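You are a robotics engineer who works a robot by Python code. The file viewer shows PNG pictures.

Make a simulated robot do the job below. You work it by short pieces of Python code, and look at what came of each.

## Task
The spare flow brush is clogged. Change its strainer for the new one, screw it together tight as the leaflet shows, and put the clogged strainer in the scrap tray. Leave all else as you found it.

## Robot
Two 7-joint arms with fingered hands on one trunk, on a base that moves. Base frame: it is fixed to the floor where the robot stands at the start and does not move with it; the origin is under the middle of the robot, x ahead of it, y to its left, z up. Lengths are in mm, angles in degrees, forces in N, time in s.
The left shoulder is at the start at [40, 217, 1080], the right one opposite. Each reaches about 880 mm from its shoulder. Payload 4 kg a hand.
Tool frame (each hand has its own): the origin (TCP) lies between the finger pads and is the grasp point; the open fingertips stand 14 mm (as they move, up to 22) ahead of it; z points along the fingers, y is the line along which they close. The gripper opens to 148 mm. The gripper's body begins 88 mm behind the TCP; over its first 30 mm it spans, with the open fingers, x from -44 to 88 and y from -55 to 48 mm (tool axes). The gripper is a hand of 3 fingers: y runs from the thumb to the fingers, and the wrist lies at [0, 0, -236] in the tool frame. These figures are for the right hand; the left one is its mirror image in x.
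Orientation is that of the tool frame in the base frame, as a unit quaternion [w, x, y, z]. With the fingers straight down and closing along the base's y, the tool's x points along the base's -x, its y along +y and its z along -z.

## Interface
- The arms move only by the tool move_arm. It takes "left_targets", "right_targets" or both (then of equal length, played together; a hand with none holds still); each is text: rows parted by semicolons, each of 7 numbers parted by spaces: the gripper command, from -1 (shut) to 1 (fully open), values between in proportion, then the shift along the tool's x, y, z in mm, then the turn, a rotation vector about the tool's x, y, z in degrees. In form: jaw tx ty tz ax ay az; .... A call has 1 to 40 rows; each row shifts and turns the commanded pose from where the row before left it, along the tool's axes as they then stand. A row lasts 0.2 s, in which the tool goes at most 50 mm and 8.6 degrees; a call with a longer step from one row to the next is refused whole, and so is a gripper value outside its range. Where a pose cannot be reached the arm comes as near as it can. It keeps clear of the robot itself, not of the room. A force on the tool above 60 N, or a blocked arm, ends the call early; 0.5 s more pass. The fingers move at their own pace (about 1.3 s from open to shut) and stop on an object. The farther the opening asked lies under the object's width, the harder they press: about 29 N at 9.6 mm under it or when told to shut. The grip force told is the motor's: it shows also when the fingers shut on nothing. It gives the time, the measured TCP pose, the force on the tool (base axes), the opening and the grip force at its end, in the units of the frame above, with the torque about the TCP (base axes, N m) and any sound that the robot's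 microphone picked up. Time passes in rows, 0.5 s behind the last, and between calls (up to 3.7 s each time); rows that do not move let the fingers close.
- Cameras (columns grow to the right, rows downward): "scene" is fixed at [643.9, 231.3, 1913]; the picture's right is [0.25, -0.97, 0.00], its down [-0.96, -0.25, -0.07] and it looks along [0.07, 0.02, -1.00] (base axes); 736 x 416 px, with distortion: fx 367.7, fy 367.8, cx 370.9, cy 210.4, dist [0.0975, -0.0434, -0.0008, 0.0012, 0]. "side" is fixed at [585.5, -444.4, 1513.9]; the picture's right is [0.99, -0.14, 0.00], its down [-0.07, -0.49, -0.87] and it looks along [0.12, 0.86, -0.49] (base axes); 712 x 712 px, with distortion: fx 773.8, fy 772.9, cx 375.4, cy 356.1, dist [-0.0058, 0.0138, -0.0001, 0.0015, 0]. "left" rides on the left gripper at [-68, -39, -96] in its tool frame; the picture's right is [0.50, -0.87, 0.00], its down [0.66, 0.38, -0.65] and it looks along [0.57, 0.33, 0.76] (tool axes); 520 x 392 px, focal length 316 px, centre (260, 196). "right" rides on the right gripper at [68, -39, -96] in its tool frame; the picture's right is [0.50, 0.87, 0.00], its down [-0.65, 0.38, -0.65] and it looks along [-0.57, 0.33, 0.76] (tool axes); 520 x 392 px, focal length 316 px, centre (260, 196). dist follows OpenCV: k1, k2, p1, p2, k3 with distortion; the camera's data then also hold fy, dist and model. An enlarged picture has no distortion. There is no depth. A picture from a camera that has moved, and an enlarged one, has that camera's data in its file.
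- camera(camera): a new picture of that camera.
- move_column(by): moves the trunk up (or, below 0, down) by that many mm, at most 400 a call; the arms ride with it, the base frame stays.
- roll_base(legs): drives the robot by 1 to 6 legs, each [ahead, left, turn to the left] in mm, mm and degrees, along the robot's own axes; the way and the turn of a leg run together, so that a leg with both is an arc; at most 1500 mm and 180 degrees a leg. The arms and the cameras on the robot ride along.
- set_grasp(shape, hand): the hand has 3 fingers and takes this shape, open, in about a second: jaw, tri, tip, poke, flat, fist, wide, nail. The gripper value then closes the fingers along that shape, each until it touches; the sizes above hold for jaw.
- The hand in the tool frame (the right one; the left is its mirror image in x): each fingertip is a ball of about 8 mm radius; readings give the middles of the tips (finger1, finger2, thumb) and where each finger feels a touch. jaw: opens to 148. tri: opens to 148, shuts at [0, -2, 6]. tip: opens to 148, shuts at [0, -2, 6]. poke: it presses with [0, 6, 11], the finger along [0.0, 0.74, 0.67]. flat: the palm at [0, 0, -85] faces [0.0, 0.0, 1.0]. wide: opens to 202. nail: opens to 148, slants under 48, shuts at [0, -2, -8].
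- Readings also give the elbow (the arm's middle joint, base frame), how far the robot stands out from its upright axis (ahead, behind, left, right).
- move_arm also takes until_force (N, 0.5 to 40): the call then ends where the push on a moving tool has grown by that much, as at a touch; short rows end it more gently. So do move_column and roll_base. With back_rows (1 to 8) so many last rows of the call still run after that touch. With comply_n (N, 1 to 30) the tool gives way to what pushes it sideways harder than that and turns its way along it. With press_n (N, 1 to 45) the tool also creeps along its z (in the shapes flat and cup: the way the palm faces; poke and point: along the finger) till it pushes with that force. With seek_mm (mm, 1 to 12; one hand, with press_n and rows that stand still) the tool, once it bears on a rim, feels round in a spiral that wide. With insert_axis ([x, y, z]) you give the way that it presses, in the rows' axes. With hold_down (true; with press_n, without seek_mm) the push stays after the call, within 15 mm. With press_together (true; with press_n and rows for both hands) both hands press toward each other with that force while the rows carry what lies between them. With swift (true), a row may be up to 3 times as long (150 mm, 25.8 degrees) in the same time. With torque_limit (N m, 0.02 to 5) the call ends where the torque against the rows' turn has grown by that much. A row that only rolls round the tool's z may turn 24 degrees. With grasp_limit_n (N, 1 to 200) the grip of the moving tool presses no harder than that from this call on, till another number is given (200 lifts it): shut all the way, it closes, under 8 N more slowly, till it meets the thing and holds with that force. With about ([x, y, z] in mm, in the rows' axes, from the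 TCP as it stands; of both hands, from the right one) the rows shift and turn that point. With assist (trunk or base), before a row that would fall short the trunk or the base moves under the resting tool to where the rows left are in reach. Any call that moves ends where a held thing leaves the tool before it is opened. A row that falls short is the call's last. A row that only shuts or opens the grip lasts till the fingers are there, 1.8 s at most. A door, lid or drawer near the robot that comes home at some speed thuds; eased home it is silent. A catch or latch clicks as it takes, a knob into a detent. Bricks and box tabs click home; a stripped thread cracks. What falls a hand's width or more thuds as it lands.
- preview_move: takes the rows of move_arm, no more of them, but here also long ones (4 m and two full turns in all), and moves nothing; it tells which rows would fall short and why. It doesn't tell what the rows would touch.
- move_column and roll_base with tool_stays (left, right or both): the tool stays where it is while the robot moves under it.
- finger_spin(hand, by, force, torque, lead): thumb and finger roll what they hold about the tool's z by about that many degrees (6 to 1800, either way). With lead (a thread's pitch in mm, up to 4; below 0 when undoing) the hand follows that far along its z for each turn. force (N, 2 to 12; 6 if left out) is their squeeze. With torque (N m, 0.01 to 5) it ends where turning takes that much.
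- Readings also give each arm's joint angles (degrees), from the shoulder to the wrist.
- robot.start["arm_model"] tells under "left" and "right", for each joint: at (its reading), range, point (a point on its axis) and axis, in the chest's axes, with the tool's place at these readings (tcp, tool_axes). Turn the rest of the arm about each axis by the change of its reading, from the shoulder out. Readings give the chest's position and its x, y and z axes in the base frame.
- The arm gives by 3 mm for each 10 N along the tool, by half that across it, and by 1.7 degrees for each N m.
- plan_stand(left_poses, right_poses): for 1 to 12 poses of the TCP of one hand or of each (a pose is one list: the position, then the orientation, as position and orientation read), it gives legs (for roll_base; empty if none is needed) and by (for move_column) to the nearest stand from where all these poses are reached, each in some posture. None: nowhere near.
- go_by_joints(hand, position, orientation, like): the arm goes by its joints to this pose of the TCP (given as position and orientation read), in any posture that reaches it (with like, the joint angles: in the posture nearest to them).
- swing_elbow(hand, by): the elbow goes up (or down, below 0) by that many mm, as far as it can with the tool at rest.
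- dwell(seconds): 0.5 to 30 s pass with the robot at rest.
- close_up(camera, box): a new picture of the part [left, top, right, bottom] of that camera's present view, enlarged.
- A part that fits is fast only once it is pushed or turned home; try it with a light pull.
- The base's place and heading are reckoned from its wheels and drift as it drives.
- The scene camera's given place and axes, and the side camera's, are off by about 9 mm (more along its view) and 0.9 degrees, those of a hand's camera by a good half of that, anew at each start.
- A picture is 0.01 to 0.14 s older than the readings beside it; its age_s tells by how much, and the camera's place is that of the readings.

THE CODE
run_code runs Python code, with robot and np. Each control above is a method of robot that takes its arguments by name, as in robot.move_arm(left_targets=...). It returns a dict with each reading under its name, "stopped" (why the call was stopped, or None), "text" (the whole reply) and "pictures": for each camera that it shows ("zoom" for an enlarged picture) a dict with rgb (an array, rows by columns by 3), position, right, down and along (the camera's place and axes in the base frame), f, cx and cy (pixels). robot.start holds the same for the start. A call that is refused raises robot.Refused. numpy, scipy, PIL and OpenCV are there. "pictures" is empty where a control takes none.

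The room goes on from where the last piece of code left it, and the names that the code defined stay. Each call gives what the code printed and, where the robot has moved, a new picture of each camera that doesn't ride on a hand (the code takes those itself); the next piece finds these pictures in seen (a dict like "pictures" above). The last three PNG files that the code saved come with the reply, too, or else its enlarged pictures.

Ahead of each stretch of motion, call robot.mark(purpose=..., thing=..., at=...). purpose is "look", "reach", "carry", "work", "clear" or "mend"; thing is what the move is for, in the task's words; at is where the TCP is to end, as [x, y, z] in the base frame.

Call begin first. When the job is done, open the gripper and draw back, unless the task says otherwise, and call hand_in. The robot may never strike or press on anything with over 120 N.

Request:
begin()

```text
The code runs in /workdir/runs/start0.
t: 0.0
left_position: [429.3, 454.3, 1161.8]
left_orientation: [-0.001, 0.001, 1.0, 0.0]
left_contact_force: [0.1, -0.4, -0.5]
left_wrist_torque: [0.01, 0.0, 0.03]
left_width: 147.9
left_gripper_force: 0.2
left_shape: jaw
left_fingertips: [[-70.9, 41.0, 5.3], [70.7, 41.0, 6.6], [0.5, -81.7, 5.8]]
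left_joint angles: [126.4, -6.1, 84.2, 74.0, -71.5, -137.2, 66.7]
left_elbow: [332.0, 205.7, 1301.3]
right_position: [452.2, -11.6, 1202.2]
right_orientation: [-0.001, 0.0, 1.0, 0.0]
right_contact_force: [0.2, 0.0, 0.4]
right_wrist_torque: [0.02, 0.04, 0.0]
right_width: 147.7
right_gripper_force: 0.2
right_shape: jaw
right_fingertips: [[71.0, 40.7, 5.7], [-71.2, 40.9, 6.1], [0.7, -82.5, 6.3]]
right_joint angles: [135.5, 6.4, -97.9, 63.5, -99.8, 137.1, 98.6]
right_elbow: [300.7, -227.8, 1338.6]
trunk travel left (down, up): [-250.0, 256.0]
robot x, y, heading: [-1.2, -1.9, -0.0]
stands out: [535.0, 276.0, 512.0, 299.0]
chest position: [6.5, 2.2, 1080.0]
chest axes: [[1.0, 0.0, -0.0044], [0.0, 1.0, -0.0009], [0.0044, 0.0009, 1.0]]
at 0 s; pictures: scene, side
```

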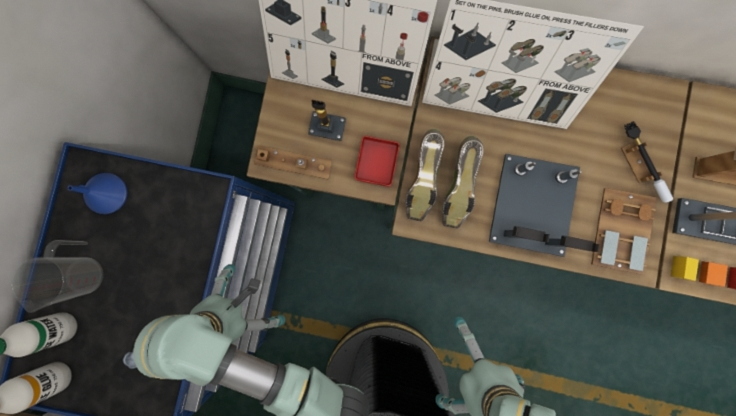

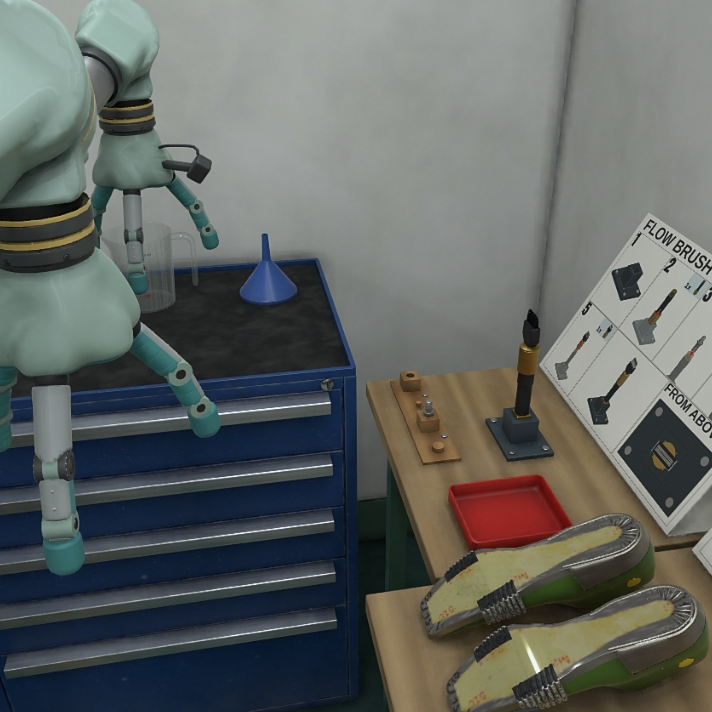

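```python
r=robot.close_up(camera="scene", box=[250,0,450,112])
r=robot.close_up(camera="side", box=[530,200,712,540])
r=robot.close_up(camera="side", box=[380,295,580,495])
print(robot.start.keys())
print(r['text'])
```

```text
dict_keys(['stopped', 'text', 't', 'left_position', 'left_orientation', 'left_contact_force', 'left_wrist_torque', 'left_width', 'left_gripper_force', 'left_shape', 'left_fingertips', 'left_joint angles', 'left_elbow', 'right_position', 'right_orientation', 'right_contact_force', 'right_wrist_torque', 'right_width', 'right_gripper_force', 'right_shape', 'right_fingertips', 'right_joint angles', 'right_elbow', 'trunk travel left (down, up)', 'robot x, y, heading', 'stands out', 'chest position', 'chest axes', 'pictures', 'arm_model'])
3.55 times; it has an f, cx and cy of its own
at 0 s; pictures: 002_zoom.png, 003_zoom.png, 004_zoom.png
```

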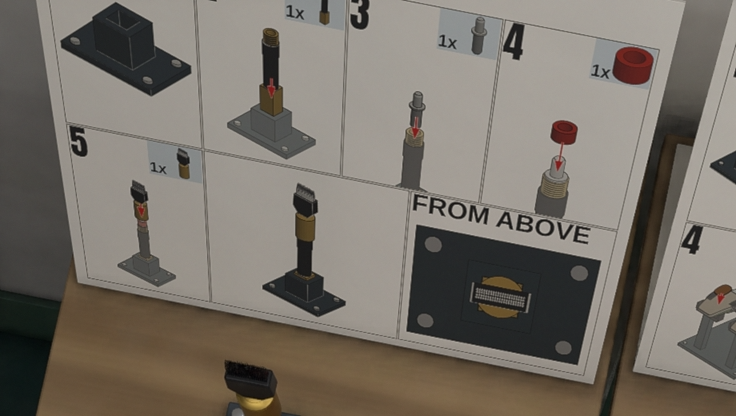

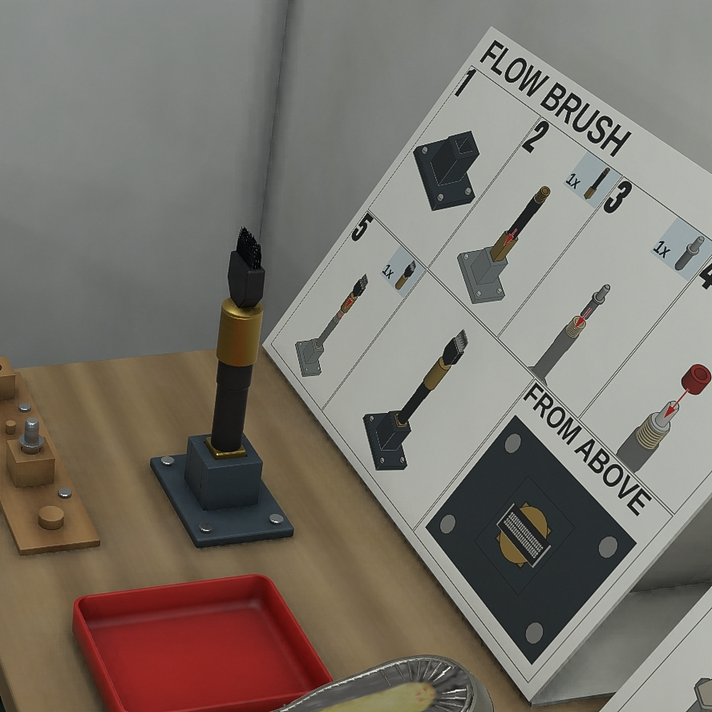

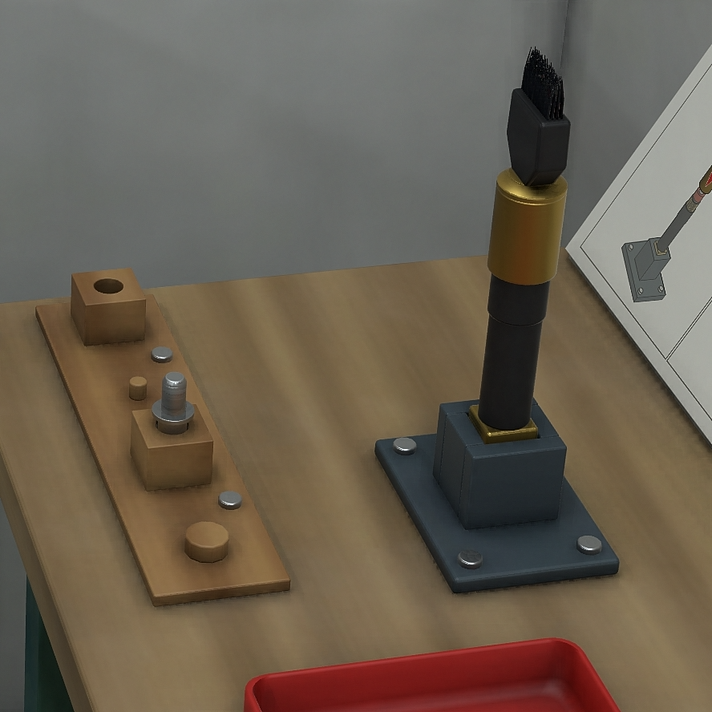

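```python
r=robot.close_up(camera="scene", box=[335,0,445,62])
r=robot.close_up(camera="scene", box=[255,0,365,90])
r=robot.close_up(camera="scene", box=[245,90,405,190])
```

```text
at 0 s; pictures: 005_zoom.png, 006_zoom.png, 007_zoom.png
```

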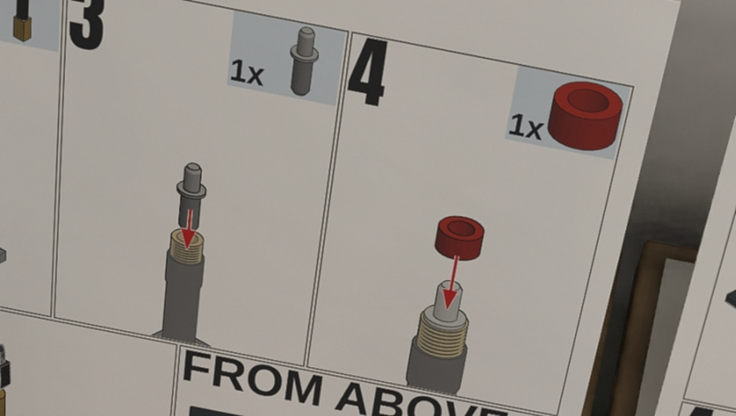

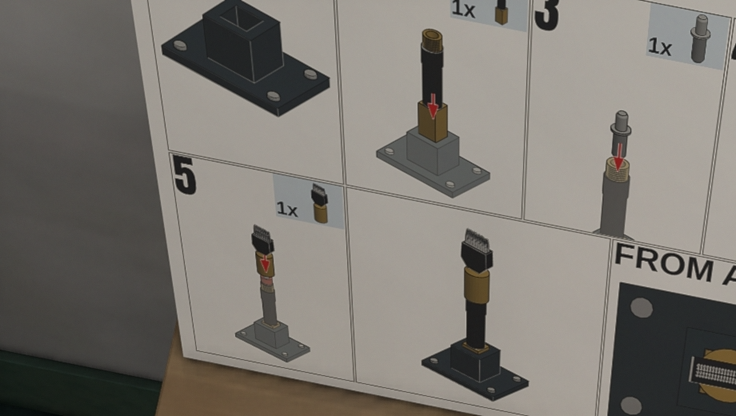

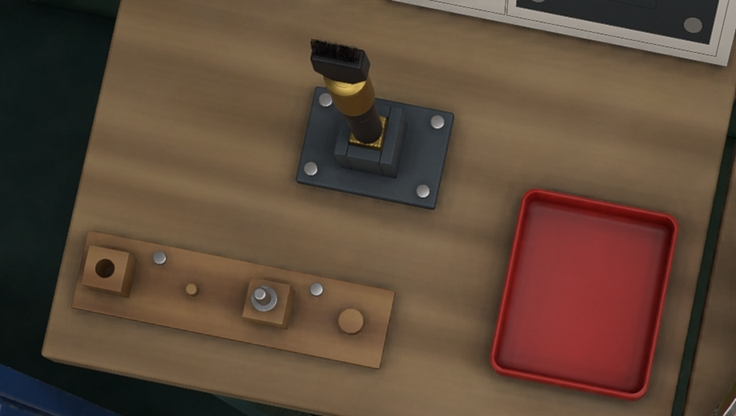

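```python
r=robot.close_up(camera="side", box=[632,310,712,420])
r=robot.close_up(camera="side", box=[545,295,655,425])
r=robot.close_up(camera="side", box=[380,360,490,470])
```

```text
at 0 s; pictures: 008_zoom.png, 009_zoom.png, 010_zoom.png
```

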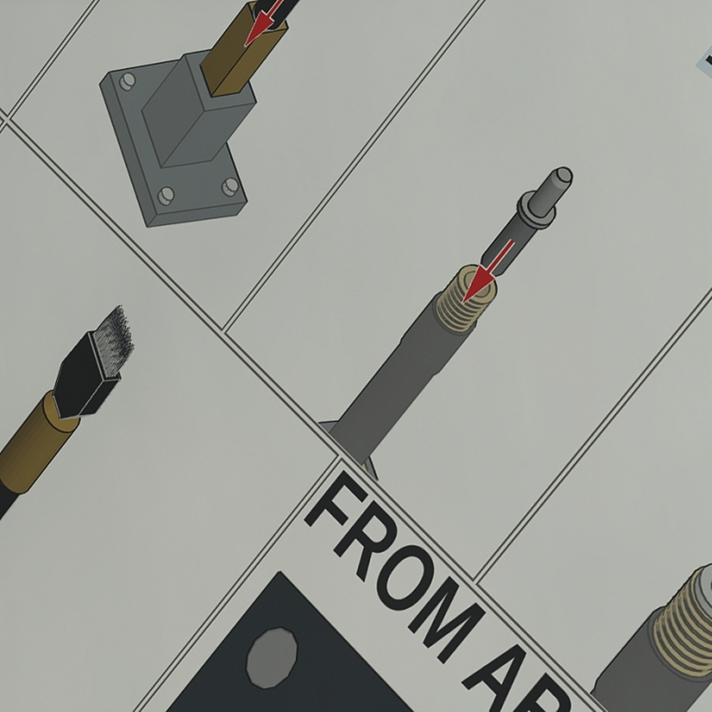

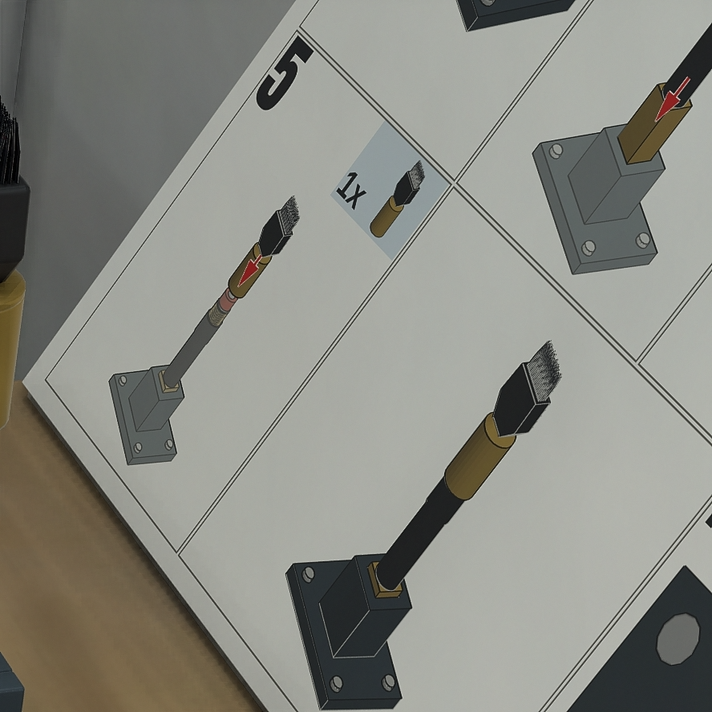

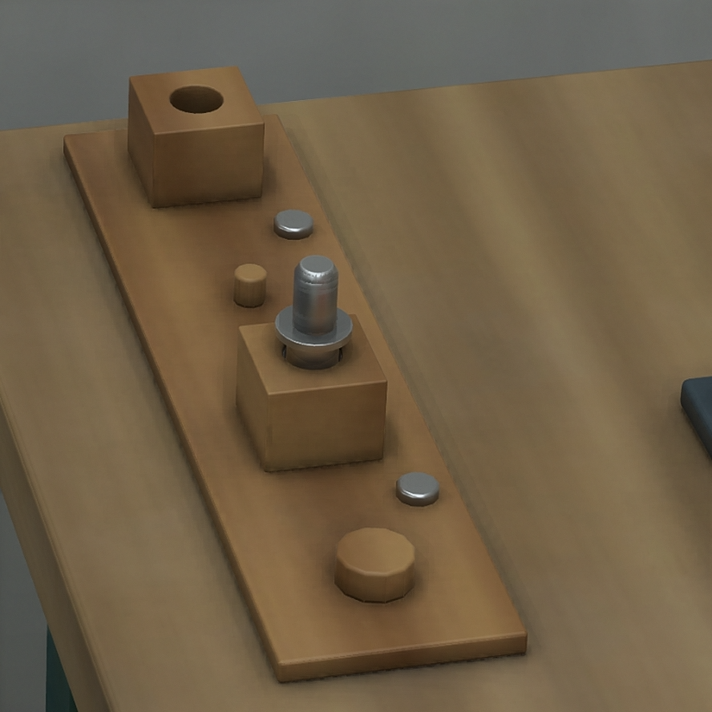

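```python
import numpy as np, cv2
from PIL import Image
from scipy.spatial.transform import Rotation as Rot
np.set_printoptions(precision=2,suppress=True,linewidth=160)
def ray(p,u,v):
    x=(u-p['cx'])/p['f']; y=(v-p['cy'])/p.get('fy',p['f'])
    if p.get('dist') is not None and np.any(p.get('dist')):
        K=np.array([[p['f'],0,p['cx']],[0,p.get('fy',p['f']),p['cy']],[0,0,1]])
        x,y=cv2.undistortPoints(np.array([[[u,v]]],float),K,np.array(p['dist'],float))[0,0]
    d=x*np.array(p['right'])+y*np.array(p['down'])+np.array(p['along'])
    return np.array(p['position'],float), d/np.linalg.norm(d)
def tri(*rays):
    A=np.zeros((3,3));b=np.zeros(3)
    for o,d in rays:
        M=np.eye(3)-np.outer(d,d);A+=M;b+=M@o
    X=np.linalg.solve(A,b)
    return X,[round(float(np.linalg.norm(np.cross(X-o,d))),1) for o,d in rays]
def onz(p,u,v,z):
    o,d=ray(p,u,v); return o+d*(z-o[2])/d[2]
def proj(p,X):
    d=np.array(X,float)-np.array(p['position'])
    z=d@np.array(p['along'])
    return np.array([p['cx']+p['f']*(d@np.array(p['right']))/z, p['cy']+p.get('fy',p['f'])*(d@np.array(p['down']))/z])
def zoom(cam,box):
    return robot.close_up(camera=cam,box=box)['pictures']['zoom']
zs=zoom("scene",[245,90,405,190]); zd=zoom("side",[380,295,580,495])
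print({k:v for k,v in zs.items() if k!='rgb'}); print({k:v for k,v in zd.items() if k!='rgb'})
pts={'hole':((105,268),(108,286)),'screw1':((159,257),(161,353)),'smallpeg':((191,289),(138,381)),'strainer_top':((260,294),(175,377)),'screw2':((316,289),(230,497)),'bigpeg':((350,320),(207,534)),
'bs_nl':((310,168),(404,443)),'bs_nr':((423,191),(470,557)),'bs_fr':((437,121),(589,542)),'board_nr':((380,367),(155,600)),'board_fr':((394,292),(290,581)),'board_nl':((73,307),(37,307)),'brist':((338,46),(545,60))}
for k,(a,b) in pts.items():
    print(k,*tri(ray(zs,*a),ray(zd,*b)))
print(robot.start['arm_model'])
```

```text
{'position': array([ 643.9,  231.3, 1913. ]), 'right': array([ 0.25, -0.97,  0.  ]), 'down': array([-0.96, -0.25, -0.07]), 'along': array([ 0.07,  0.02, -1.  ]), 'f': 1547.5, 'cx': 558.7, 'cy': 500.7, 'age_s': 0.038}
{'position': array([ 585.5, -444.4, 1513.9]), 'right': array([ 0.99, -0.14,  0.  ]), 'down': array([-0.07, -0.49, -0.87]), 'along': array([ 0.12,  0.86, -0.49]), 'f': 2750.3, 'cx': -15.6, 'cy': 217.4, 'age_s': 0.028}
hole [790.9  587.54 882.12] [2.9, 2.9]
screw1 [810.42 560.62 862.03] [3.1, 3.1]
smallpeg [794.03 531.69 867.36] [2.7, 2.7]
strainer_top [797.2  475.96 904.82] [2.4, 2.4]
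screw2 [816.63 450.15 861.5 ] [2.7, 2.7]
bigpeg [800.88 421.13 865.58] [2.9, 2.9]
bs_nl [897.01 476.35 862.75] [2.9, 2.9]
bs_nr [901.45 396.71 861.83] [2.8, 2.8]
bs_fr [951.61 400.24 861.45] [2.9, 2.9]
board_nr [775.4  394.29 856.05] [3.5, 3.5]
board_fr [829.27 398.48 856.32] [2.6, 2.6]
board_nl [762.36 608.78 860.7 ] [2.8, 2.8]
brist [ 921.94  433.3  1060.75] [1.4, 1.4]
{'left': {'at': [126.43, -6.07, 84.15, 74.01, -71.51, -137.24, 66.74], 'range': [[-66.0, 170.0], [-23.0, 147.0], [-147.0, 147.0], [2.0, 144.0], [-164.0, 164.0], [-164.0, 164.0], [-172.0, 172.0]], 'point': [[35.2, 145.4, 1.1], [35.2, 215.6, 1.2], [122.6, 204.0, 66.3], [327.2, 206.5, 222.5], [371.5, 277.2, 265.4], [417.3, 451.2, 322.7], [417.7, 451.3, 267.7]], 'axis': [[0.0, -1.0, -0.0009], [-0.5974, -0.0007, 0.8019], [-0.7974, 0.1063, -0.594], [-0.603, -0.102, 0.7912], [-0.2422, -0.9216, -0.3034], [0.3375, -0.7966, 0.5016], [-0.0074, -0.0014, 1.0]], 'slides': [False, False, False, False, False, False, False], 'tcp': [419.0, 451.6, 87.1], 'tool_axes': [[-1.0, 0.0009, -0.0074], [0.0009, 1.0, 0.0014], [0.0074, 0.0014, -1.0]]}, 'right': {'at': [135.46, 6.44, -97.91, 63.46, -99.77, 137.12, 98.64], 'range': [[-66.0, 170.0], [-23.0, 147.0], [-147.0, 147.0], [2.0, 144.0], [-164.0, 164.0], [-164.0, 164.0], [-172.0, 172.0]], 'point': [[35.2, -147.4, 0.9], [35.2, -217.5, 0.8], [111.2, -229.9, 78.7], [293.9, -229.1, 260.1], [351.8, -171.6, 306.4], [440.1, -14.8, 363.8], [440.5, -14.7, 308.8]], 'axis': [[0.0, -1.0, -0.0009], [0.7158, 0.0006, -0.6983], [0.6939, -0.1128, 0.7112], [-0.6982, 0.1361, 0.7028], [0.4676, 0.8301, 0.3038], [-0.1261, 0.8567, -0.5003], [0.0078, 0.0011, -1.0]], 'slides': [False, False, False, False, False, False, False], 'tcp': [441.9, -14.6, 128.1], 'tool_axes': [[-1.0, 0.0002, -0.0078], [0.0001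, 1.0, 0.0011], [0.0078, 0.0011, -1.0]]}}
at 0 s; pictures: 011_zoom.png, 012_zoom.png
```

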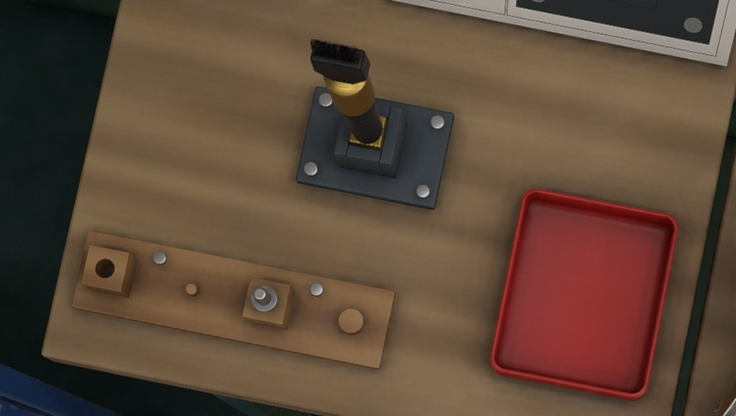

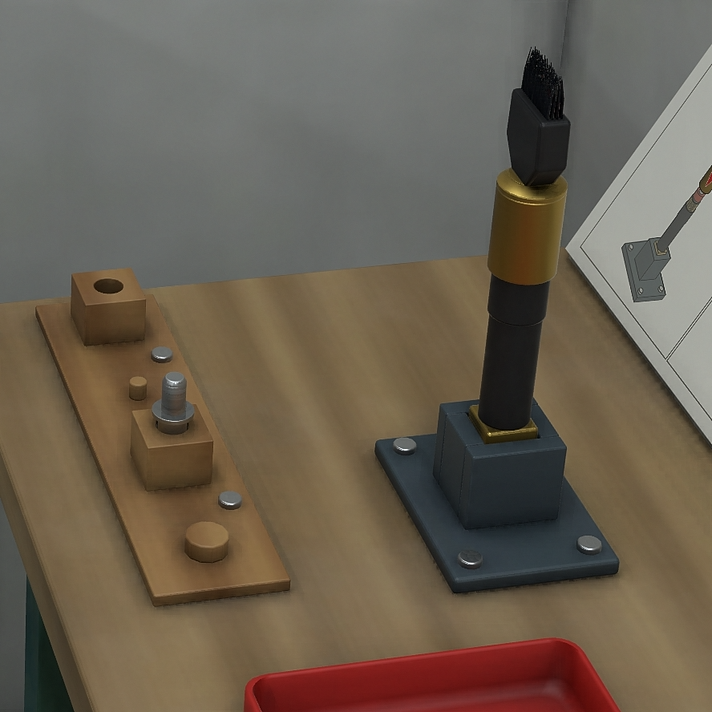

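```python
S=robot.start['pictures']['scene']; D=robot.start['pictures']['side']
for k,(a,b) in {'cab_top_front_corner':((233,177),(355,369)),'cab_top_back':((65,143),(318,260)),'table_nl':((253,167),(367,383)),'leaf_bl':((271,78),(540,365)),'leaf_br':((411,105),(668,535)),'table2_nl':((393,235),(366,596)),'funnel':((69,188),(265,235))}.items():
    print(k,*tri(ray(S,*a),ray(D,*b)))
print('cab bottom corner',onz(S,294,201,0), onz(S,250,416,0), 'cab top', onz(S,178,410,950))
print('leaf top-left from side', ray(D,648,213))
for k,a in {'tray1':(527,189),'tray2':(679,215),'tray3':(645,399),'tray4':(490,372)}.items(): print(k,onz(zs,*a,872))
z1=zoom("side",[470,300,590,420]); z2=zoom("scene",[295,92,357,142])
```

```text
cab_top_front_corner [710.58 656.81 859.91] [2.6, 2.6]
cab_top_back [ 684.21 1118.96  866.62] [2.0, 2.0]
table_nl [738.79 611.13 859.68] [16.7, 16.7]
leaf_bl [1018.94  629.84  857.91] [1.0, 1.0]
leaf_br [1046.44  216.92  852.1 ] [3.3, 3.3]
table2_nl [665.37 172.19 850.77] [2.9, 2.9]
funnel [575.54 978.01 982.41] [1.9, 1.9]
cab bottom corner [728.88 667.52   0.  ] [-337.26  584.23    0.  ] cab top [122.89 581.6  950.  ]
leaf top-left from side (array([ 585.5, -444.4, 1513.9]), array([ 0.45,  0.84, -0.31]))
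tray1 [921.05 326.1  872.  ]
tray2 [929.79 220.89 872.  ]
tray3 [801.05 211.88 872.  ]
tray4 [792.37 318.28 872.  ]
at 0 s; pictures: 013_zoom.png, 014_zoom.png
```

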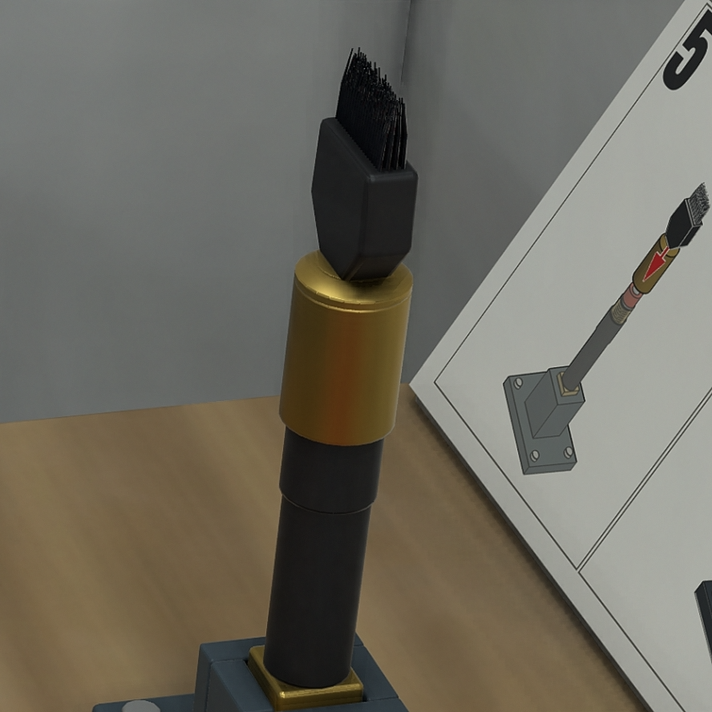

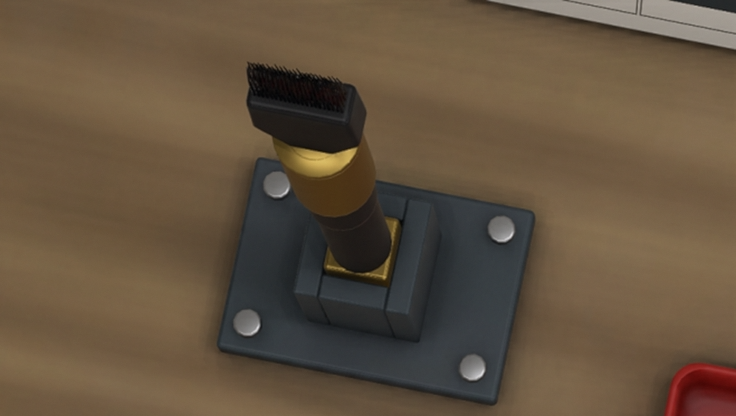

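```python
def on_axis(p,u,v,xy):
    o,d=ray(p,u,v); t=((np.array(xy)-o[:2])@d[:2])/(d[:2]@d[:2]); return o+t*d
print('sleeve top centre',*tri(ray(z2,316,142),ray(z1,353,279)))
print('foot',*tri(ray(z2,361,247),ray(z1,307,668)))
ax=(922,437)
for k,(a,b) in {'sleeve_top':((294,276),(413,284)),'sleeve_bot':((279,412),(397,420)),'collar':((280,487),(377,493)),'handle':((266,662),(352,668)),'ferrule top':((330,118),(400,174)),'brist':((355,50),(400,98))}.items():
    A=on_axis(z1,*a,ax);B=on_axis(z1,*b,ax);print(k,(A+B)/2,np.linalg.norm(A-B))
z3=zoom("side",[380,360,490,470])
ax=(797,476)
for k,(a,b) in {'pin top':((295,268),(339,268)),'flange':((276,325),(352,325)),'body':((286,352),(341,352))}.items():
    A=on_axis(z3,*a,ax);B=on_axis(z3,*b,ax);print(k,(A+B)/2,np.linalg.norm(A-B))
for k,(ax,a,b) in {'sp top':((794,531.7),(234,272),(266,272)),'sp bot':((794,531.7),(234,298),(266,298)),'bp top':((801,421),(335,550),(415,550)),'bp bot':((801,421),(335,578),(415,578))}.items():
    A=on_axis(z3,*a,ax);B=on_axis(z3,*b,ax);print(k,(A+B)/2,np.linalg.norm(A-B))
# leaflet lean
o,d=ray(D,648,213); print([ (o+d*(y-o[1])/d[1]) for y in (630,640)])
qd=[0,0,1,0]
L=[[922,437,1100]+qd,[922,437,990]+qd,[794,532,865]+qd,[801,421,900]+qd,[860,270,900]+qd]
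print(robot.plan_stand(left_poses=L)['text'])
print(robot.plan_stand(left_poses=L,right_poses=[[922,437,1100]+qd,[922,437,990]+qd])['text'])
```

```text
sleeve top centre [ 922.74  436.91 1005.49] [0.6, 0.6]
foot [923.65 437.44 898.29] [1.8, 1.8]
sleeve_top [ 922.2   436.72 1005.27] 26.811519083344596
sleeve_bot [922.15 436.73 969.05] 27.049592718209656
collar [921.93 436.88 948.75] 22.44655029756345
handle [921.98 436.89 899.36] 20.36994573937242
ferrule top [ 921.56  437.09 1039.62] 20.789514022092455
brist [ 922.47  436.79 1057.8 ] 15.362079940507197
pin top [794.84 476.46 903.62] 9.828637106522946
flange [794.68 476.45 888.37] 17.091683783263793
body [794.82 476.45 881.04] 12.409331458374133
sp top [791.34 532.25 867.01] 7.572595836057257
sp bot [791.53 532.21 859.66] 7.595837572303497
bp top [797.88 421.68 865.28] 17.418102790273235
bp bot [798.17 421.61 857.75] 17.477988499133804
[array([1161.86,  630.  , 1117.  ]), array([1167.22,  640.  , 1113.3 ])]
legs: [[375.0, 150.0, 0.0]]
by: 200.0
legs: [[375.0, 300.0, 0.0], [0.0, 0.0, 15.0]]
by: 200.0
at 0 s; pictures: scene, side, 015_zoom.png
```

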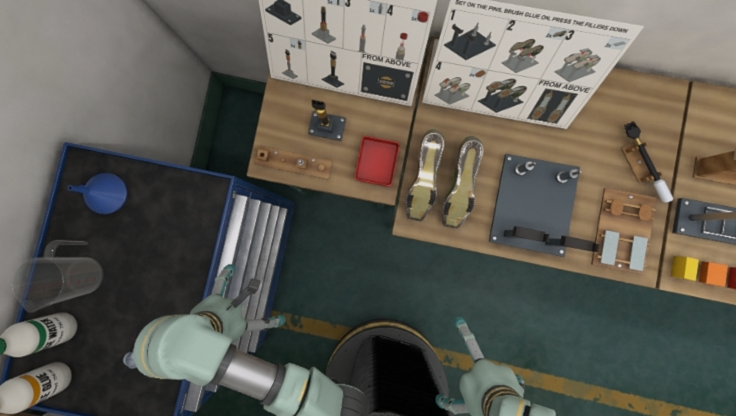

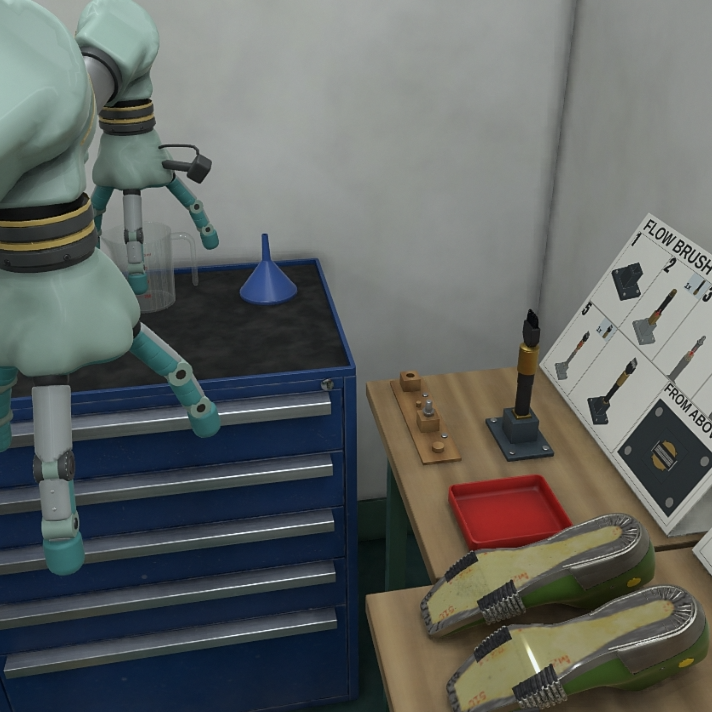

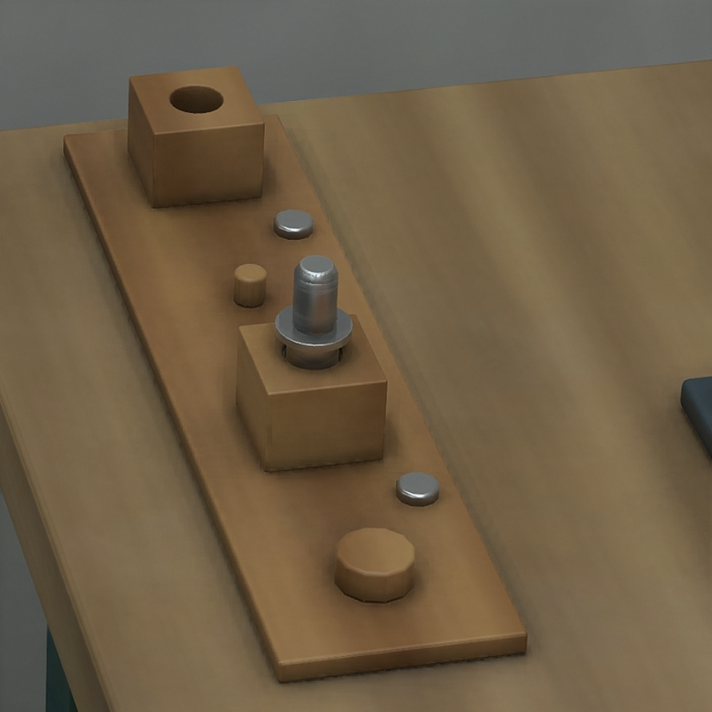

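```python
from scipy.optimize import least_squares
AM=robot.start['arm_model']
def fk(h,q,full=False):
    m=AM[h]; R=np.eye(3); t=np.zeros(3); pts=[]
    for i in range(7):
        a=np.array(m['axis'][i]);a=a/np.linalg.norm(a); p=np.array(m['point'][i])
        pts.append(R@p+t)
        Ri=Rot.from_rotvec(a*np.radians(q[i]-m['at'][i])).as_matrix()
        t=R@(p-Ri@p)+t; R=R@Ri
    P=R@np.array(m['tcp'])+t; O=R@np.array(m['tool_axes']).T
    return (P,O,pts) if full else (P,O)
def Rz(a): return Rot.from_euler('z',a,degrees=True).as_matrix()
R0=np.diag([-1.,1,-1])
def down(yaw): return Rz(yaw)@R0
def ik(h,P,O,base,q0=None):
    bx,by,hd,cz=base
    Pc=Rz(-hd)@(np.array(P,float)-np.array([bx,by,cz]))-np.array([7,3,0]); Oc=Rz(-hd)@O
    q0=np.array(AM[h]['at'] if q0 is None else q0,float); rg=np.array(AM[h]['range'])
    def f(q):
        p,o=fk(h,q); return np.r_[p-Pc, 300*Rot.from_matrix(o@Oc.T).as_rotvec(), 0.01*(q-q0)[:6]]
    lo=rg[:,0].copy();hi=rg[:,1].copy();lo[6]=-720;hi[6]=720
    s=least_squares(f,q0,bounds=(lo,hi))
    e=Rz(hd)@fk(h,s.x,True)[2][3]+np.array([bx,by,cz])
    return s.x.round(0), round(float(np.linalg.norm(f(s.x)[:6])),1), e.round(0)
for base in [(390,270,17,1080),(390,270,17,1200),(390,280,20,1180)]:
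    print(base)
    for h,P in [('right',(922,437,1000)),('right',(922,437,1100)),('right',(880,170,1100)),('left',(922,437,995)),('left',(922,437,1060)),('left',(794,532,870)),('left',(797,476,900)),('left',(860,280,890))]:
        print(h,P,*ik(h,P,down(0),base))
```

```text
(390, 270, 17, 1080)
right (922, 437, 1000) [ 111.    5.  -99.   63. -106.  115.  127.] 0.0 [ 816.  173. 1208.]
right (922, 437, 1100) [ 121.   -1. -102.   47. -104.  128.  109.] 0.0 [ 779.  200. 1262.]
right (880, 170, 1100) [ 130.   43. -102.   98. -105.  128.  116.] 0.0 [ 767.  -82. 1261.]
left (922, 437, 995) [ 106.  -23.  113.    2.  -52. -142.  150.] 52.9 [ 717.  475. 1164.]
left (922, 437, 1060) [ 112.  -22.  117.    2.  -46. -152.  158.] 37.2 [ 707.  476. 1201.]
left (794, 532, 870) [ 126.  -23.  147.   99. -102.  -72.   45.] 89.6 [ 677.  449. 1263.]
left (797, 476, 900) [ 127.  -23.  147.   92. -101.  -84.   56.] 132.2 [ 672.  448. 1271.]
left (860, 280, 890) [  94.  -23.  147.    2.  -83. -131.  145.] 165.4 [ 726.  465. 1084.]
(390, 270, 17, 1200)
right (922, 437, 1000) [  99.    7.  -99.   71. -111.  103.  138.] 0.0 [ 838.  165. 1253.]
right (922, 437, 1100) [ 109.    5.  -99.   65. -107.  112.  129.] 0.0 [ 821.  170. 1316.]
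right (880, 170, 1100) [ 116.   48. -101.  111. -108.  113.  131.] 0.0 [ 790. -100. 1314.]
left (922, 437, 995) [  93.  -23.  147.    2. -103. -124.  138.] 67.0 [ 726.  465. 1198.]
left (922, 437, 1060) [ 100.  -23.  125.    2.  -72. -134.  144.] 61.8 [ 724.  472. 1246.]
left (794, 532, 870) [110. -23. 147.  95. -93. -61.  35.] 86.0 [ 714.  461. 1294.]
left (797, 476, 900) [111. -23. 147.  91. -94. -71.  44.] 130.8 [ 711.  460. 1304.]
left (860, 280, 890) [  80.  -23.  147.    2. -100. -111.  130.] 160.6 [ 717.  462. 1119.]
(390, 280, 20, 1180)
right (922, 437, 1000) [ 101.   13.  -99.   76. -110.  104.  140.] 0.0 [ 850.  161. 1247.]
right (922, 437, 1100) [ 111.   11.  -99.   70. -107.  114.  130.] 0.0 [ 831.  167. 1309.]
right (880, 170, 1100) [ 121.   53. -102.  112. -107.  117.  129.] 0.0 [ 790.  -99. 1300.]
left (922, 437, 995) [  96.  -23.  147.    2.  -98. -125.  136.] 64.2 [ 716.  492. 1191.]
left (922, 437, 1060) [ 102.  -23.  147.    2.  -89. -134.  143.] 56.6 [ 712.  491. 1232.]
left (794, 532, 870) [110. -23. 147.  89. -96. -68.  42.] 109.5 [ 703.  487. 1277.]
left (797, 476, 900) [110. -23. 147.  79. -98. -80.  57.] 153.5 [ 703.  487. 1277.]
left (860, 280, 890) [  82.  -23.  147.    2.  -95. -113.  129.] 183.9 [ 709.  490. 1109.]
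at 0 s; pictures: none, as the robot has not moved
```

```python
for base in [(390,270,17,1080),(390,270,17,1180),(380,240,12,1150)]:
    print(base)
    for h,P in [('left',(922,437,995)),('left',(922,437,1060)),('left',(794,532,870)),('left',(797,476,900)),('left',(860,280,890))]:
        print(h,P,*ik(h,P,down(0),base,q0=[110,10,-90,70,100,-110,0]))
    print('right',*ik('right',(922,437,1000),down(0),base))
    print('right',*ik('right',(922,437,1080),down(0),base))
    print('right',*ik('right',(794,532,870),down(0),base))
```

```text
(390, 270, 17, 1080)
left (922, 437, 995) [ 106.    6.  -90.   64.  146. -121.  174.] 0.0 [ 695.  596. 1184.]
left (922, 437, 1060) [ 113.    3.  -91.   56.  156. -130.  175.] 0.0 [ 687.  574. 1223.]
left (794, 532, 870) [  98.   33.  -97.  108.  128. -104.  180.] 0.0 [ 616.  746. 1123.]
left (797, 476, 900) [ 101.   25.  -95.  107.  133. -105.  187.] 0.0 [ 645.  709. 1146.]
left (860, 280, 890) [  96.   -7.  -91.   78.  132. -110.  193.] 0.0 [ 723.  522. 1122.]
right [ 111.    5.  -99.   63. -106.  115.  127.] 0.0 [ 816.  173. 1208.]
right [ 119.    0. -101.   51. -104.  125.  114.] 0.0 [ 788.  192. 1253.]
right [  98.   -7.  -97.   76. -111.  101.  158.] 0.0 [ 804.  249. 1129.]
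(390, 270, 17, 1180)
left (922, 437, 995) [  96.    8.  -91.   71.  132. -112.  173.] 0.0 [ 703.  612. 1218.]
left (922, 437, 1060) [ 102.    7.  -90.   68.  141. -118.  174.] 0.0 [ 698.  604. 1262.]
left (794, 532, 870) [ 85.  33. -98. 107. 113. -98. 178.] 0.0 [ 619.  745. 1151.]
left (797, 476, 900) [  89.   25.  -97.  108.  117. -100.  187.] 0.0 [ 651.  710. 1171.]
left (860, 280, 890) [  85.   -7.  -94.   78.  118. -104.  191.] 0.0 [ 724.  521. 1147.]
right [ 101.    7.  -99.   70. -110.  105.  136.] 0.0 [ 836.  165. 1246.]
right [ 109.    5.  -99.   65. -107.  112.  129.] 0.0 [ 821.  170. 1296.]
right [  88.   -8. -102.   75. -117.   93.  162.] 0.0 [ 805.  254. 1162.]
(380, 240, 12, 1150)
left (922, 437, 995) [  99.   17.  -92.   74.  136. -114.  173.] 0.0 [ 699.  608. 1210.]
left (922, 437, 1060) [ 106.   15.  -92.   69.  145. -120.  174.] 0.0 [ 694.  596. 1253.]
left (794, 532, 870) [ 89.  42. -98. 109. 117. -99. 176.] 0.0 [ 607.  737. 1145.]
left (797, 476, 900) [  93.   35.  -97.  111.  122. -101.  185.] 0.0 [ 640.  705. 1165.]
left (860, 280, 890) [  89.    3.  -93.   85.  122. -105.  193.] 0.0 [ 730.  525. 1143.]
right [ 103.   -8. -100.   49. -107.  109.  123.] 0.0 [ 784.  186. 1228.]
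right [ 111.  -12. -102.   39. -105.  119.  111.] 0.0 [ 761.  204. 1271.]
right [  90.  -20. -102.   58. -112.   96.  150.] 0.0 [ 753.  254. 1149.]
at 0 s; pictures: none, as the robot has not moved
```

```python
th=17; v=Rz(-th/2)[:2,:2]@np.array([381.,272.])/np.sinc(th/2/180)
print(v)
robot.mark(purpose="reach",thing="flow brush head",at=[816,391,1202])
r=robot.move_column(by=140,tool_stays="both"); print(r['stopped'],r['left_position'],r['right_position'])
r=robot.roll_base(legs=[[float(v[0]),float(v[1]),th]]); print(r['text'])
pr=robot.camera(camera="right")['pictures']['right']; Image.fromarray(pr['rgb']).save('r.png')
```

```text
[418.55 213.48]
None [429.8, 453.7, 1159.0] [452.3, -12.4, 1201.8]
t: 6.4
left_position: [647.4, 825.9, 1159.8]
left_orientation: [-0.001, -0.149, 0.989, -0.001]
left_contact_force: [-0.1, -0.4, -0.3]
left_wrist_torque: [0.01, -0.01, -0.03]
left_width: 147.9
left_gripper_force: 0.0
left_shape: jaw
left_fingertips: [[-70.9, 41.0, 5.3], [70.7, 41.0, 6.6], [0.5, -81.7, 5.8]]
left_joint angles: [108.4, -10.0, 80.6, 94.4, -65.1, -125.5, 46.4]
left_elbow: [679.7, 551.9, 1338.9]
right_position: [806.3, 388.1, 1201.6]
right_orientation: [-0.001, -0.15, 0.989, -0.001]
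right_contact_force: [0.0, -0.4, -0.1]
right_wrist_torque: [0.0, 0.0, 0.01]
right_width: 147.7
right_gripper_force: 0.1
right_shape: jaw
right_fingertips: [[71.0, 40.7, 5.7], [-71.2, 40.9, 6.1], [0.7, -82.5, 6.3]]
right_joint angles: [118.6, 13.7, -89.9, 88.5, -103.4, 120.2, 125.7]
right_elbow: [790.8, 110.4, 1391.4]
trunk travel left (down, up): [-389.0, 116.0]
robot x, y, heading: [369.7, 266.0, 17.0]
stands out: [536.0, 276.0, 515.0, 331.0]
chest position: [375.2, 267.8, 1218.2]
chest axes: [[0.9551, 0.2963, -0.0055], [-0.2963, 0.9551, -0.0011], [0.0049, 0.0027, 1.0]]
at 6 s; pictures: scene, side, r.png
```

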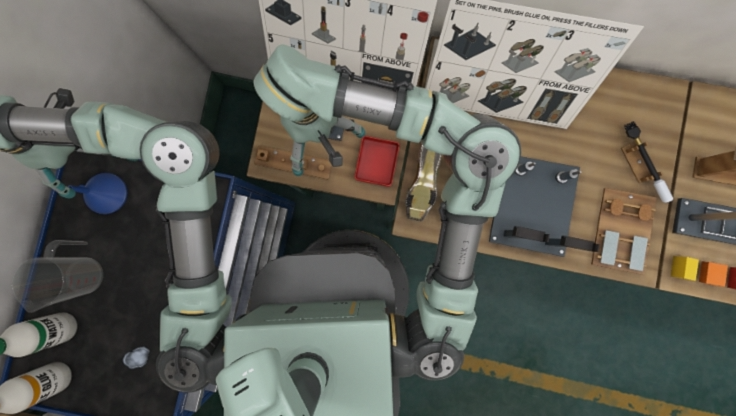

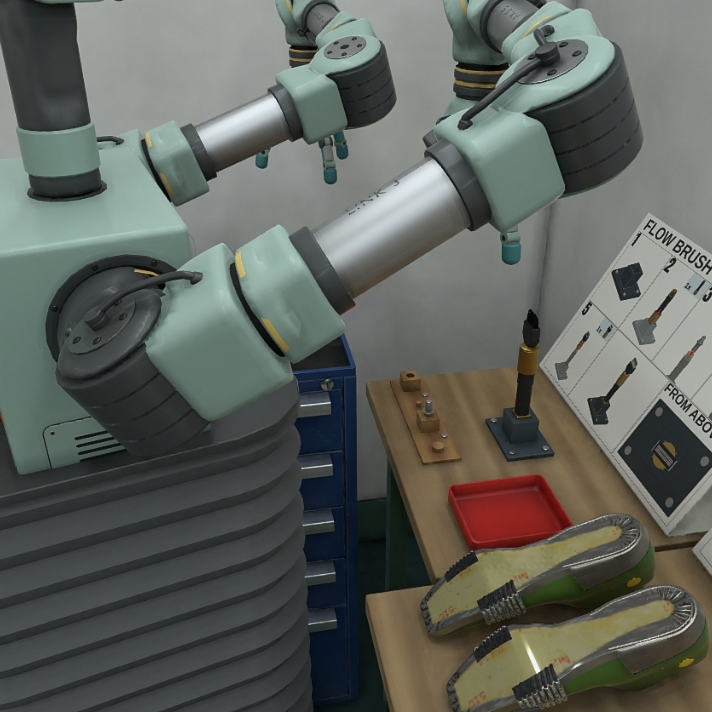

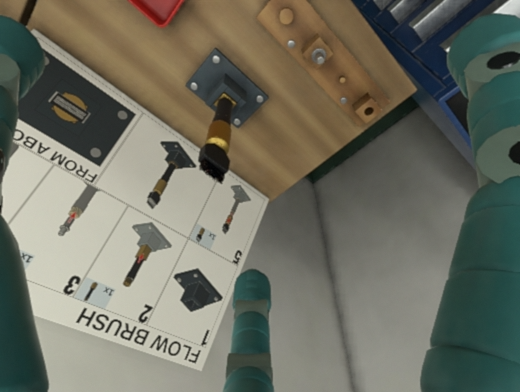

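```python
last=r
a1=zoom("right",[170,30,290,190]); a2=zoom("right",[255,0,400,135]); a3=zoom("right",[0,130,280,380])
print({k:v for k,v in a1.items() if k!='rgb'},a1['rgb'].shape)
print({k:v for k,v in pr.items() if k!='rgb'})
for k,X in {'sleeve':(922.7,436.9,1005.5),'bs_nl':(897,476.35,862.5),'bs_nr':(901.45,396.7,862),'bs_fr':(951.6,400.2,861.5)}.items(): print(k,proj(a1,X))
```

```text
{'position': array([ 752.5,  329.8, 1298.4]), 'right': array([-0.73,  0.68, -0.  ]), 'down': array([0.52, 0.56, 0.65]), 'along': array([ 0.44,  0.48, -0.76]), 'f': 774.0, 'cx': 333.5, 'cy': 406.7, 'age_s': 0.045} (392, 520, 3)
{'position': array([ 752.5,  329.8, 1298.4]), 'right': array([-0.73,  0.68, -0.  ]), 'down': array([0.52, 0.56, 0.65]), 'along': array([ 0.44,  0.48, -0.76]), 'f': 315.9, 'cx': 260.0, 'cy': 196.0, 'age_s': 0.045}
sleeve [218.38 311.43]
bs_nl [323.29 194.94]
bs_nr [218.95 100.87]
bs_fr [166.35 164.14]
at 6 s; pictures: 023_zoom.png, 024_zoom.png, 025_zoom.png
```

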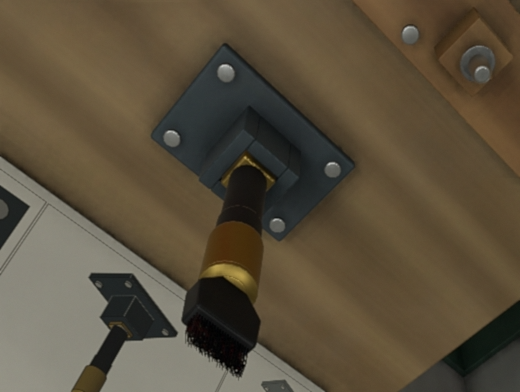

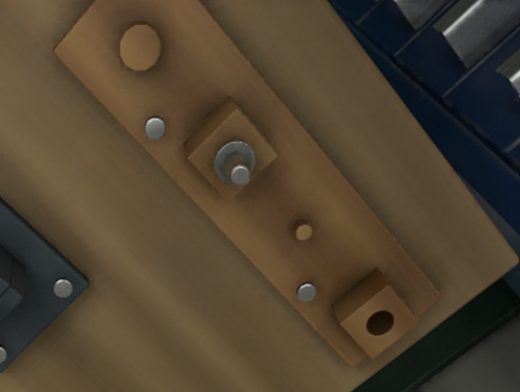

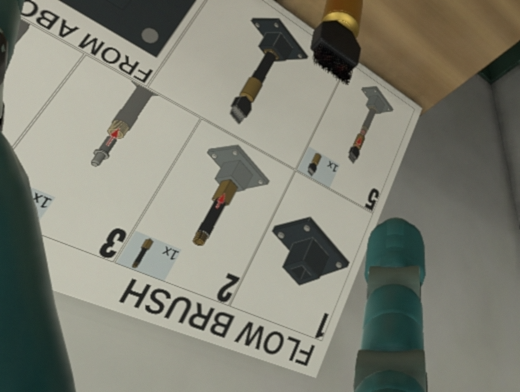

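```python
def pose(r,h):
    q=r[h+'_orientation']; return np.array(r[h+'_position'],float), Rot.from_quat([q[1],q[2],q[3],q[0]]).as_matrix()
def slim(p): return {k:v for k,v in p.items() if k!='rgb'}
OBS=[]  # (cam, picture, landmark name or fixed point, uv, sigma px)
def add(cam,p,d,s=1.0):
    for k,uv in d.items(): OBS.append((cam,slim(p),k,np.array(uv,float),s))
add('scene',zs,{k:v[0] for k,v in pts.items() if k!='brist'}); add('side',zd,{k:v[1] for k,v in pts.items() if k!='brist'},1.2)
add('scene',zs,{'bs_fl':(325,100)})
add('scene',z2,{'sleeve0':(316,142)},3); add('side',z1,{'sleeve0':(353,279)},2)
add('right',a1,{'bs_nr':(225.5,72.5),'bs_fr':(171.5,138),'bs_nl':(332.5,169.5),'bs_fl':(277,225),'screw2':(410,33.5),'strainer_top':(483,74)})
add('right',a1,{'sleeve0':(228,285)},3)
add('right',a2,{'bigpeg':(140,46),'screw2':(154.5,128),'strainer_top':(240,175),'smallpeg':(304,231),'screw1':(306.5,292.5),'hole':(380,322),'board_fr':(54,49),'board_nl':(441,296),'bs_nl':(63,288)})
LM={}
for k,(a,b) in pts.items():
    if k!='brist': LM[k]=tri(ray(zs,*a),ray(zd,*b))[0]
LM['bs_fl']=np.array([947,480,862.]);LM['sleeve0']=np.array([922.7,437,1005.5])
CAMS=['scene','side','right','left']; CP={c:np.zeros(6) for c in CAMS}
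def fixp(cam,p,c=None):
    c=CP[cam] if c is None else c
    A=np.array([p['right'],p['down'],p['along']],float).T
    U,_,Vt=np.linalg.svd(A);A=U@Vt
    B=A@Rot.from_rotvec(np.radians(c[3:])).as_matrix()
    q=dict(p);q['position']=np.array(p['position'])+A@c[:3];q['right'],q['down'],q['along']=B.T
    return q
LEVEL=[['bs_nl','bs_nr','bs_fr','bs_fl'],['screw1','screw2']]
def solve(verbose=True):
    names=list(LM)
    def un(x): return {c:x[6*i:6*i+6] for i,c in enumerate(CAMS)},{n:x[24+3*i:27+3*i] for i,n in enumerate(names)}
    def f(x):
        C,L=un(x);res=[]
        for cam,p,k,uv,s in OBS:
            X=L[k] if isinstance(k,str) else np.array(k)
            res+=list((proj(fixp(cam,p,C[cam]),X)-uv)/s)
        for c in CAMS:
            res+=list(C[c]/(np.array([10,10,12,.7,.7,.7]) if c in('scene','side') else np.array([3,3,4,.35,.35,.35])))
        for g in LEVEL:
            for n in g[1:]: res.append((L[n][2]-L[g[0]][2])/0.2)
        return np.array(res)
    x0=np.r_[np.concatenate([CP[c] for c in CAMS]),np.concatenate([LM[n] for n in names])]
    s=least_squares(f,x0); C,L=un(s.x); CP.update(C); LM.update(L)
    sd=np.sqrt(np.diag(np.linalg.pinv(s.jac.T@s.jac)))
    if verbose:
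        for c in CAMS: print(c,CP[c])
        for i,n in enumerate(names): print(n,LM[n],sd[24+3*i:27+3*i])
        rs=s.fun[:2*len(OBS)].reshape(-1,2); print('rms',rs.std(),'bad',[(o[0],o[2],e.round(1)) for o,e in zip(OBS,rs) if np.linalg.norm(e)>2.2])
solve()
t1=zoom("side",[480,215,545,280]); t2=zoom("side",[245,115,365,195]); t3=zoom("right",[205,255,300,330])
for h in('right','left'):
    P,O=pose(last,h)
    for t in last[h+'_fingertips']:
        X=P+O@np.array(t); print(h,t,X,proj(fixp('side',t1),X),proj(fixp('side',t2),X),proj(fixp('right',t3),X) if h=='right' else '')
```

```text
scene [ 1.21 -0.72 -2.93 -0.93  0.11 -0.3 ]
side [-8.22  0.41  3.5  -0.11 -0.09 -0.63]
right [-0.59  0.19  0.41 -0.14  0.02  0.06]
left [ 0. -0. -0. -0.  0. -0.]
hole [776.13 578.34 886.09] [4.08 5.79 7.25]
screw1 [795.54 551.24 867.07] [4.13 5.51 7.3 ]
smallpeg [779.47 522.48 872.19] [4.03 5.22 7.31]
strainer_top [783.38 468.43 908.9 ] [3.86 4.59 6.8 ]
screw2 [802.43 441.56 867.09] [4.01 4.51 7.29]
bigpeg [786.61 412.06 871.86] [3.92 4.3  7.15]
bs_nl [881.31 467.38 869.21] [4.41 4.77 7.24]
bs_nr [886.2  388.67 869.19] [4.37 4.23 7.24]
bs_fr [935.27 392.02 869.22] [4.74 4.28 7.24]
board_nr [761.6  385.9  861.97] [3.88 4.24 7.27]
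board_fr [814.73 389.83 863.08] [4.02 4.2  7.24]
board_nl [747.9  599.62 864.38] [4.11 6.09 7.54]
bs_fl [930.01 470.1  869.21] [4.79 4.84 7.25]
sleeve0 [ 907.88  429.53 1010.3 ] [4.34 4.24 5.8 ]
rms 0.3454855555977 bad []
right [71.0, 40.7, 5.7] [ 726.42  405.9  1195.99] [-849.44  127.53] [932.36 781.84] [1454.57 -925.45]
right [-71.2, 40.9, 6.1] [ 862.16  448.26 1195.27] [274.83 -43.4 ] [1541.54  689.22] [305.55 187.04]
right [0.7, -82.5, 6.3] [ 830.08  309.09 1195.44] [351.86 434.99] [1583.28  948.44] [-839.3  -936.18]
left [-70.9, 41.0, 5.3] [ 703.06  885.96 1154.27] [-1501.37  -675.7 ] [579.11 346.61] 
left [70.7, 41.0, 6.6] [ 567.75  844.24 1153.29] [-2364.28  -571.54] [111.55 403.05] 
left [0.5, -81.7, 5.8] [ 670.98  747.67 1154.14] [-1630.48  -411.02] [509.16 490.03]
at 6 s; pictures: 026_zoom.png, 027_zoom.png, 028_zoom.png
```

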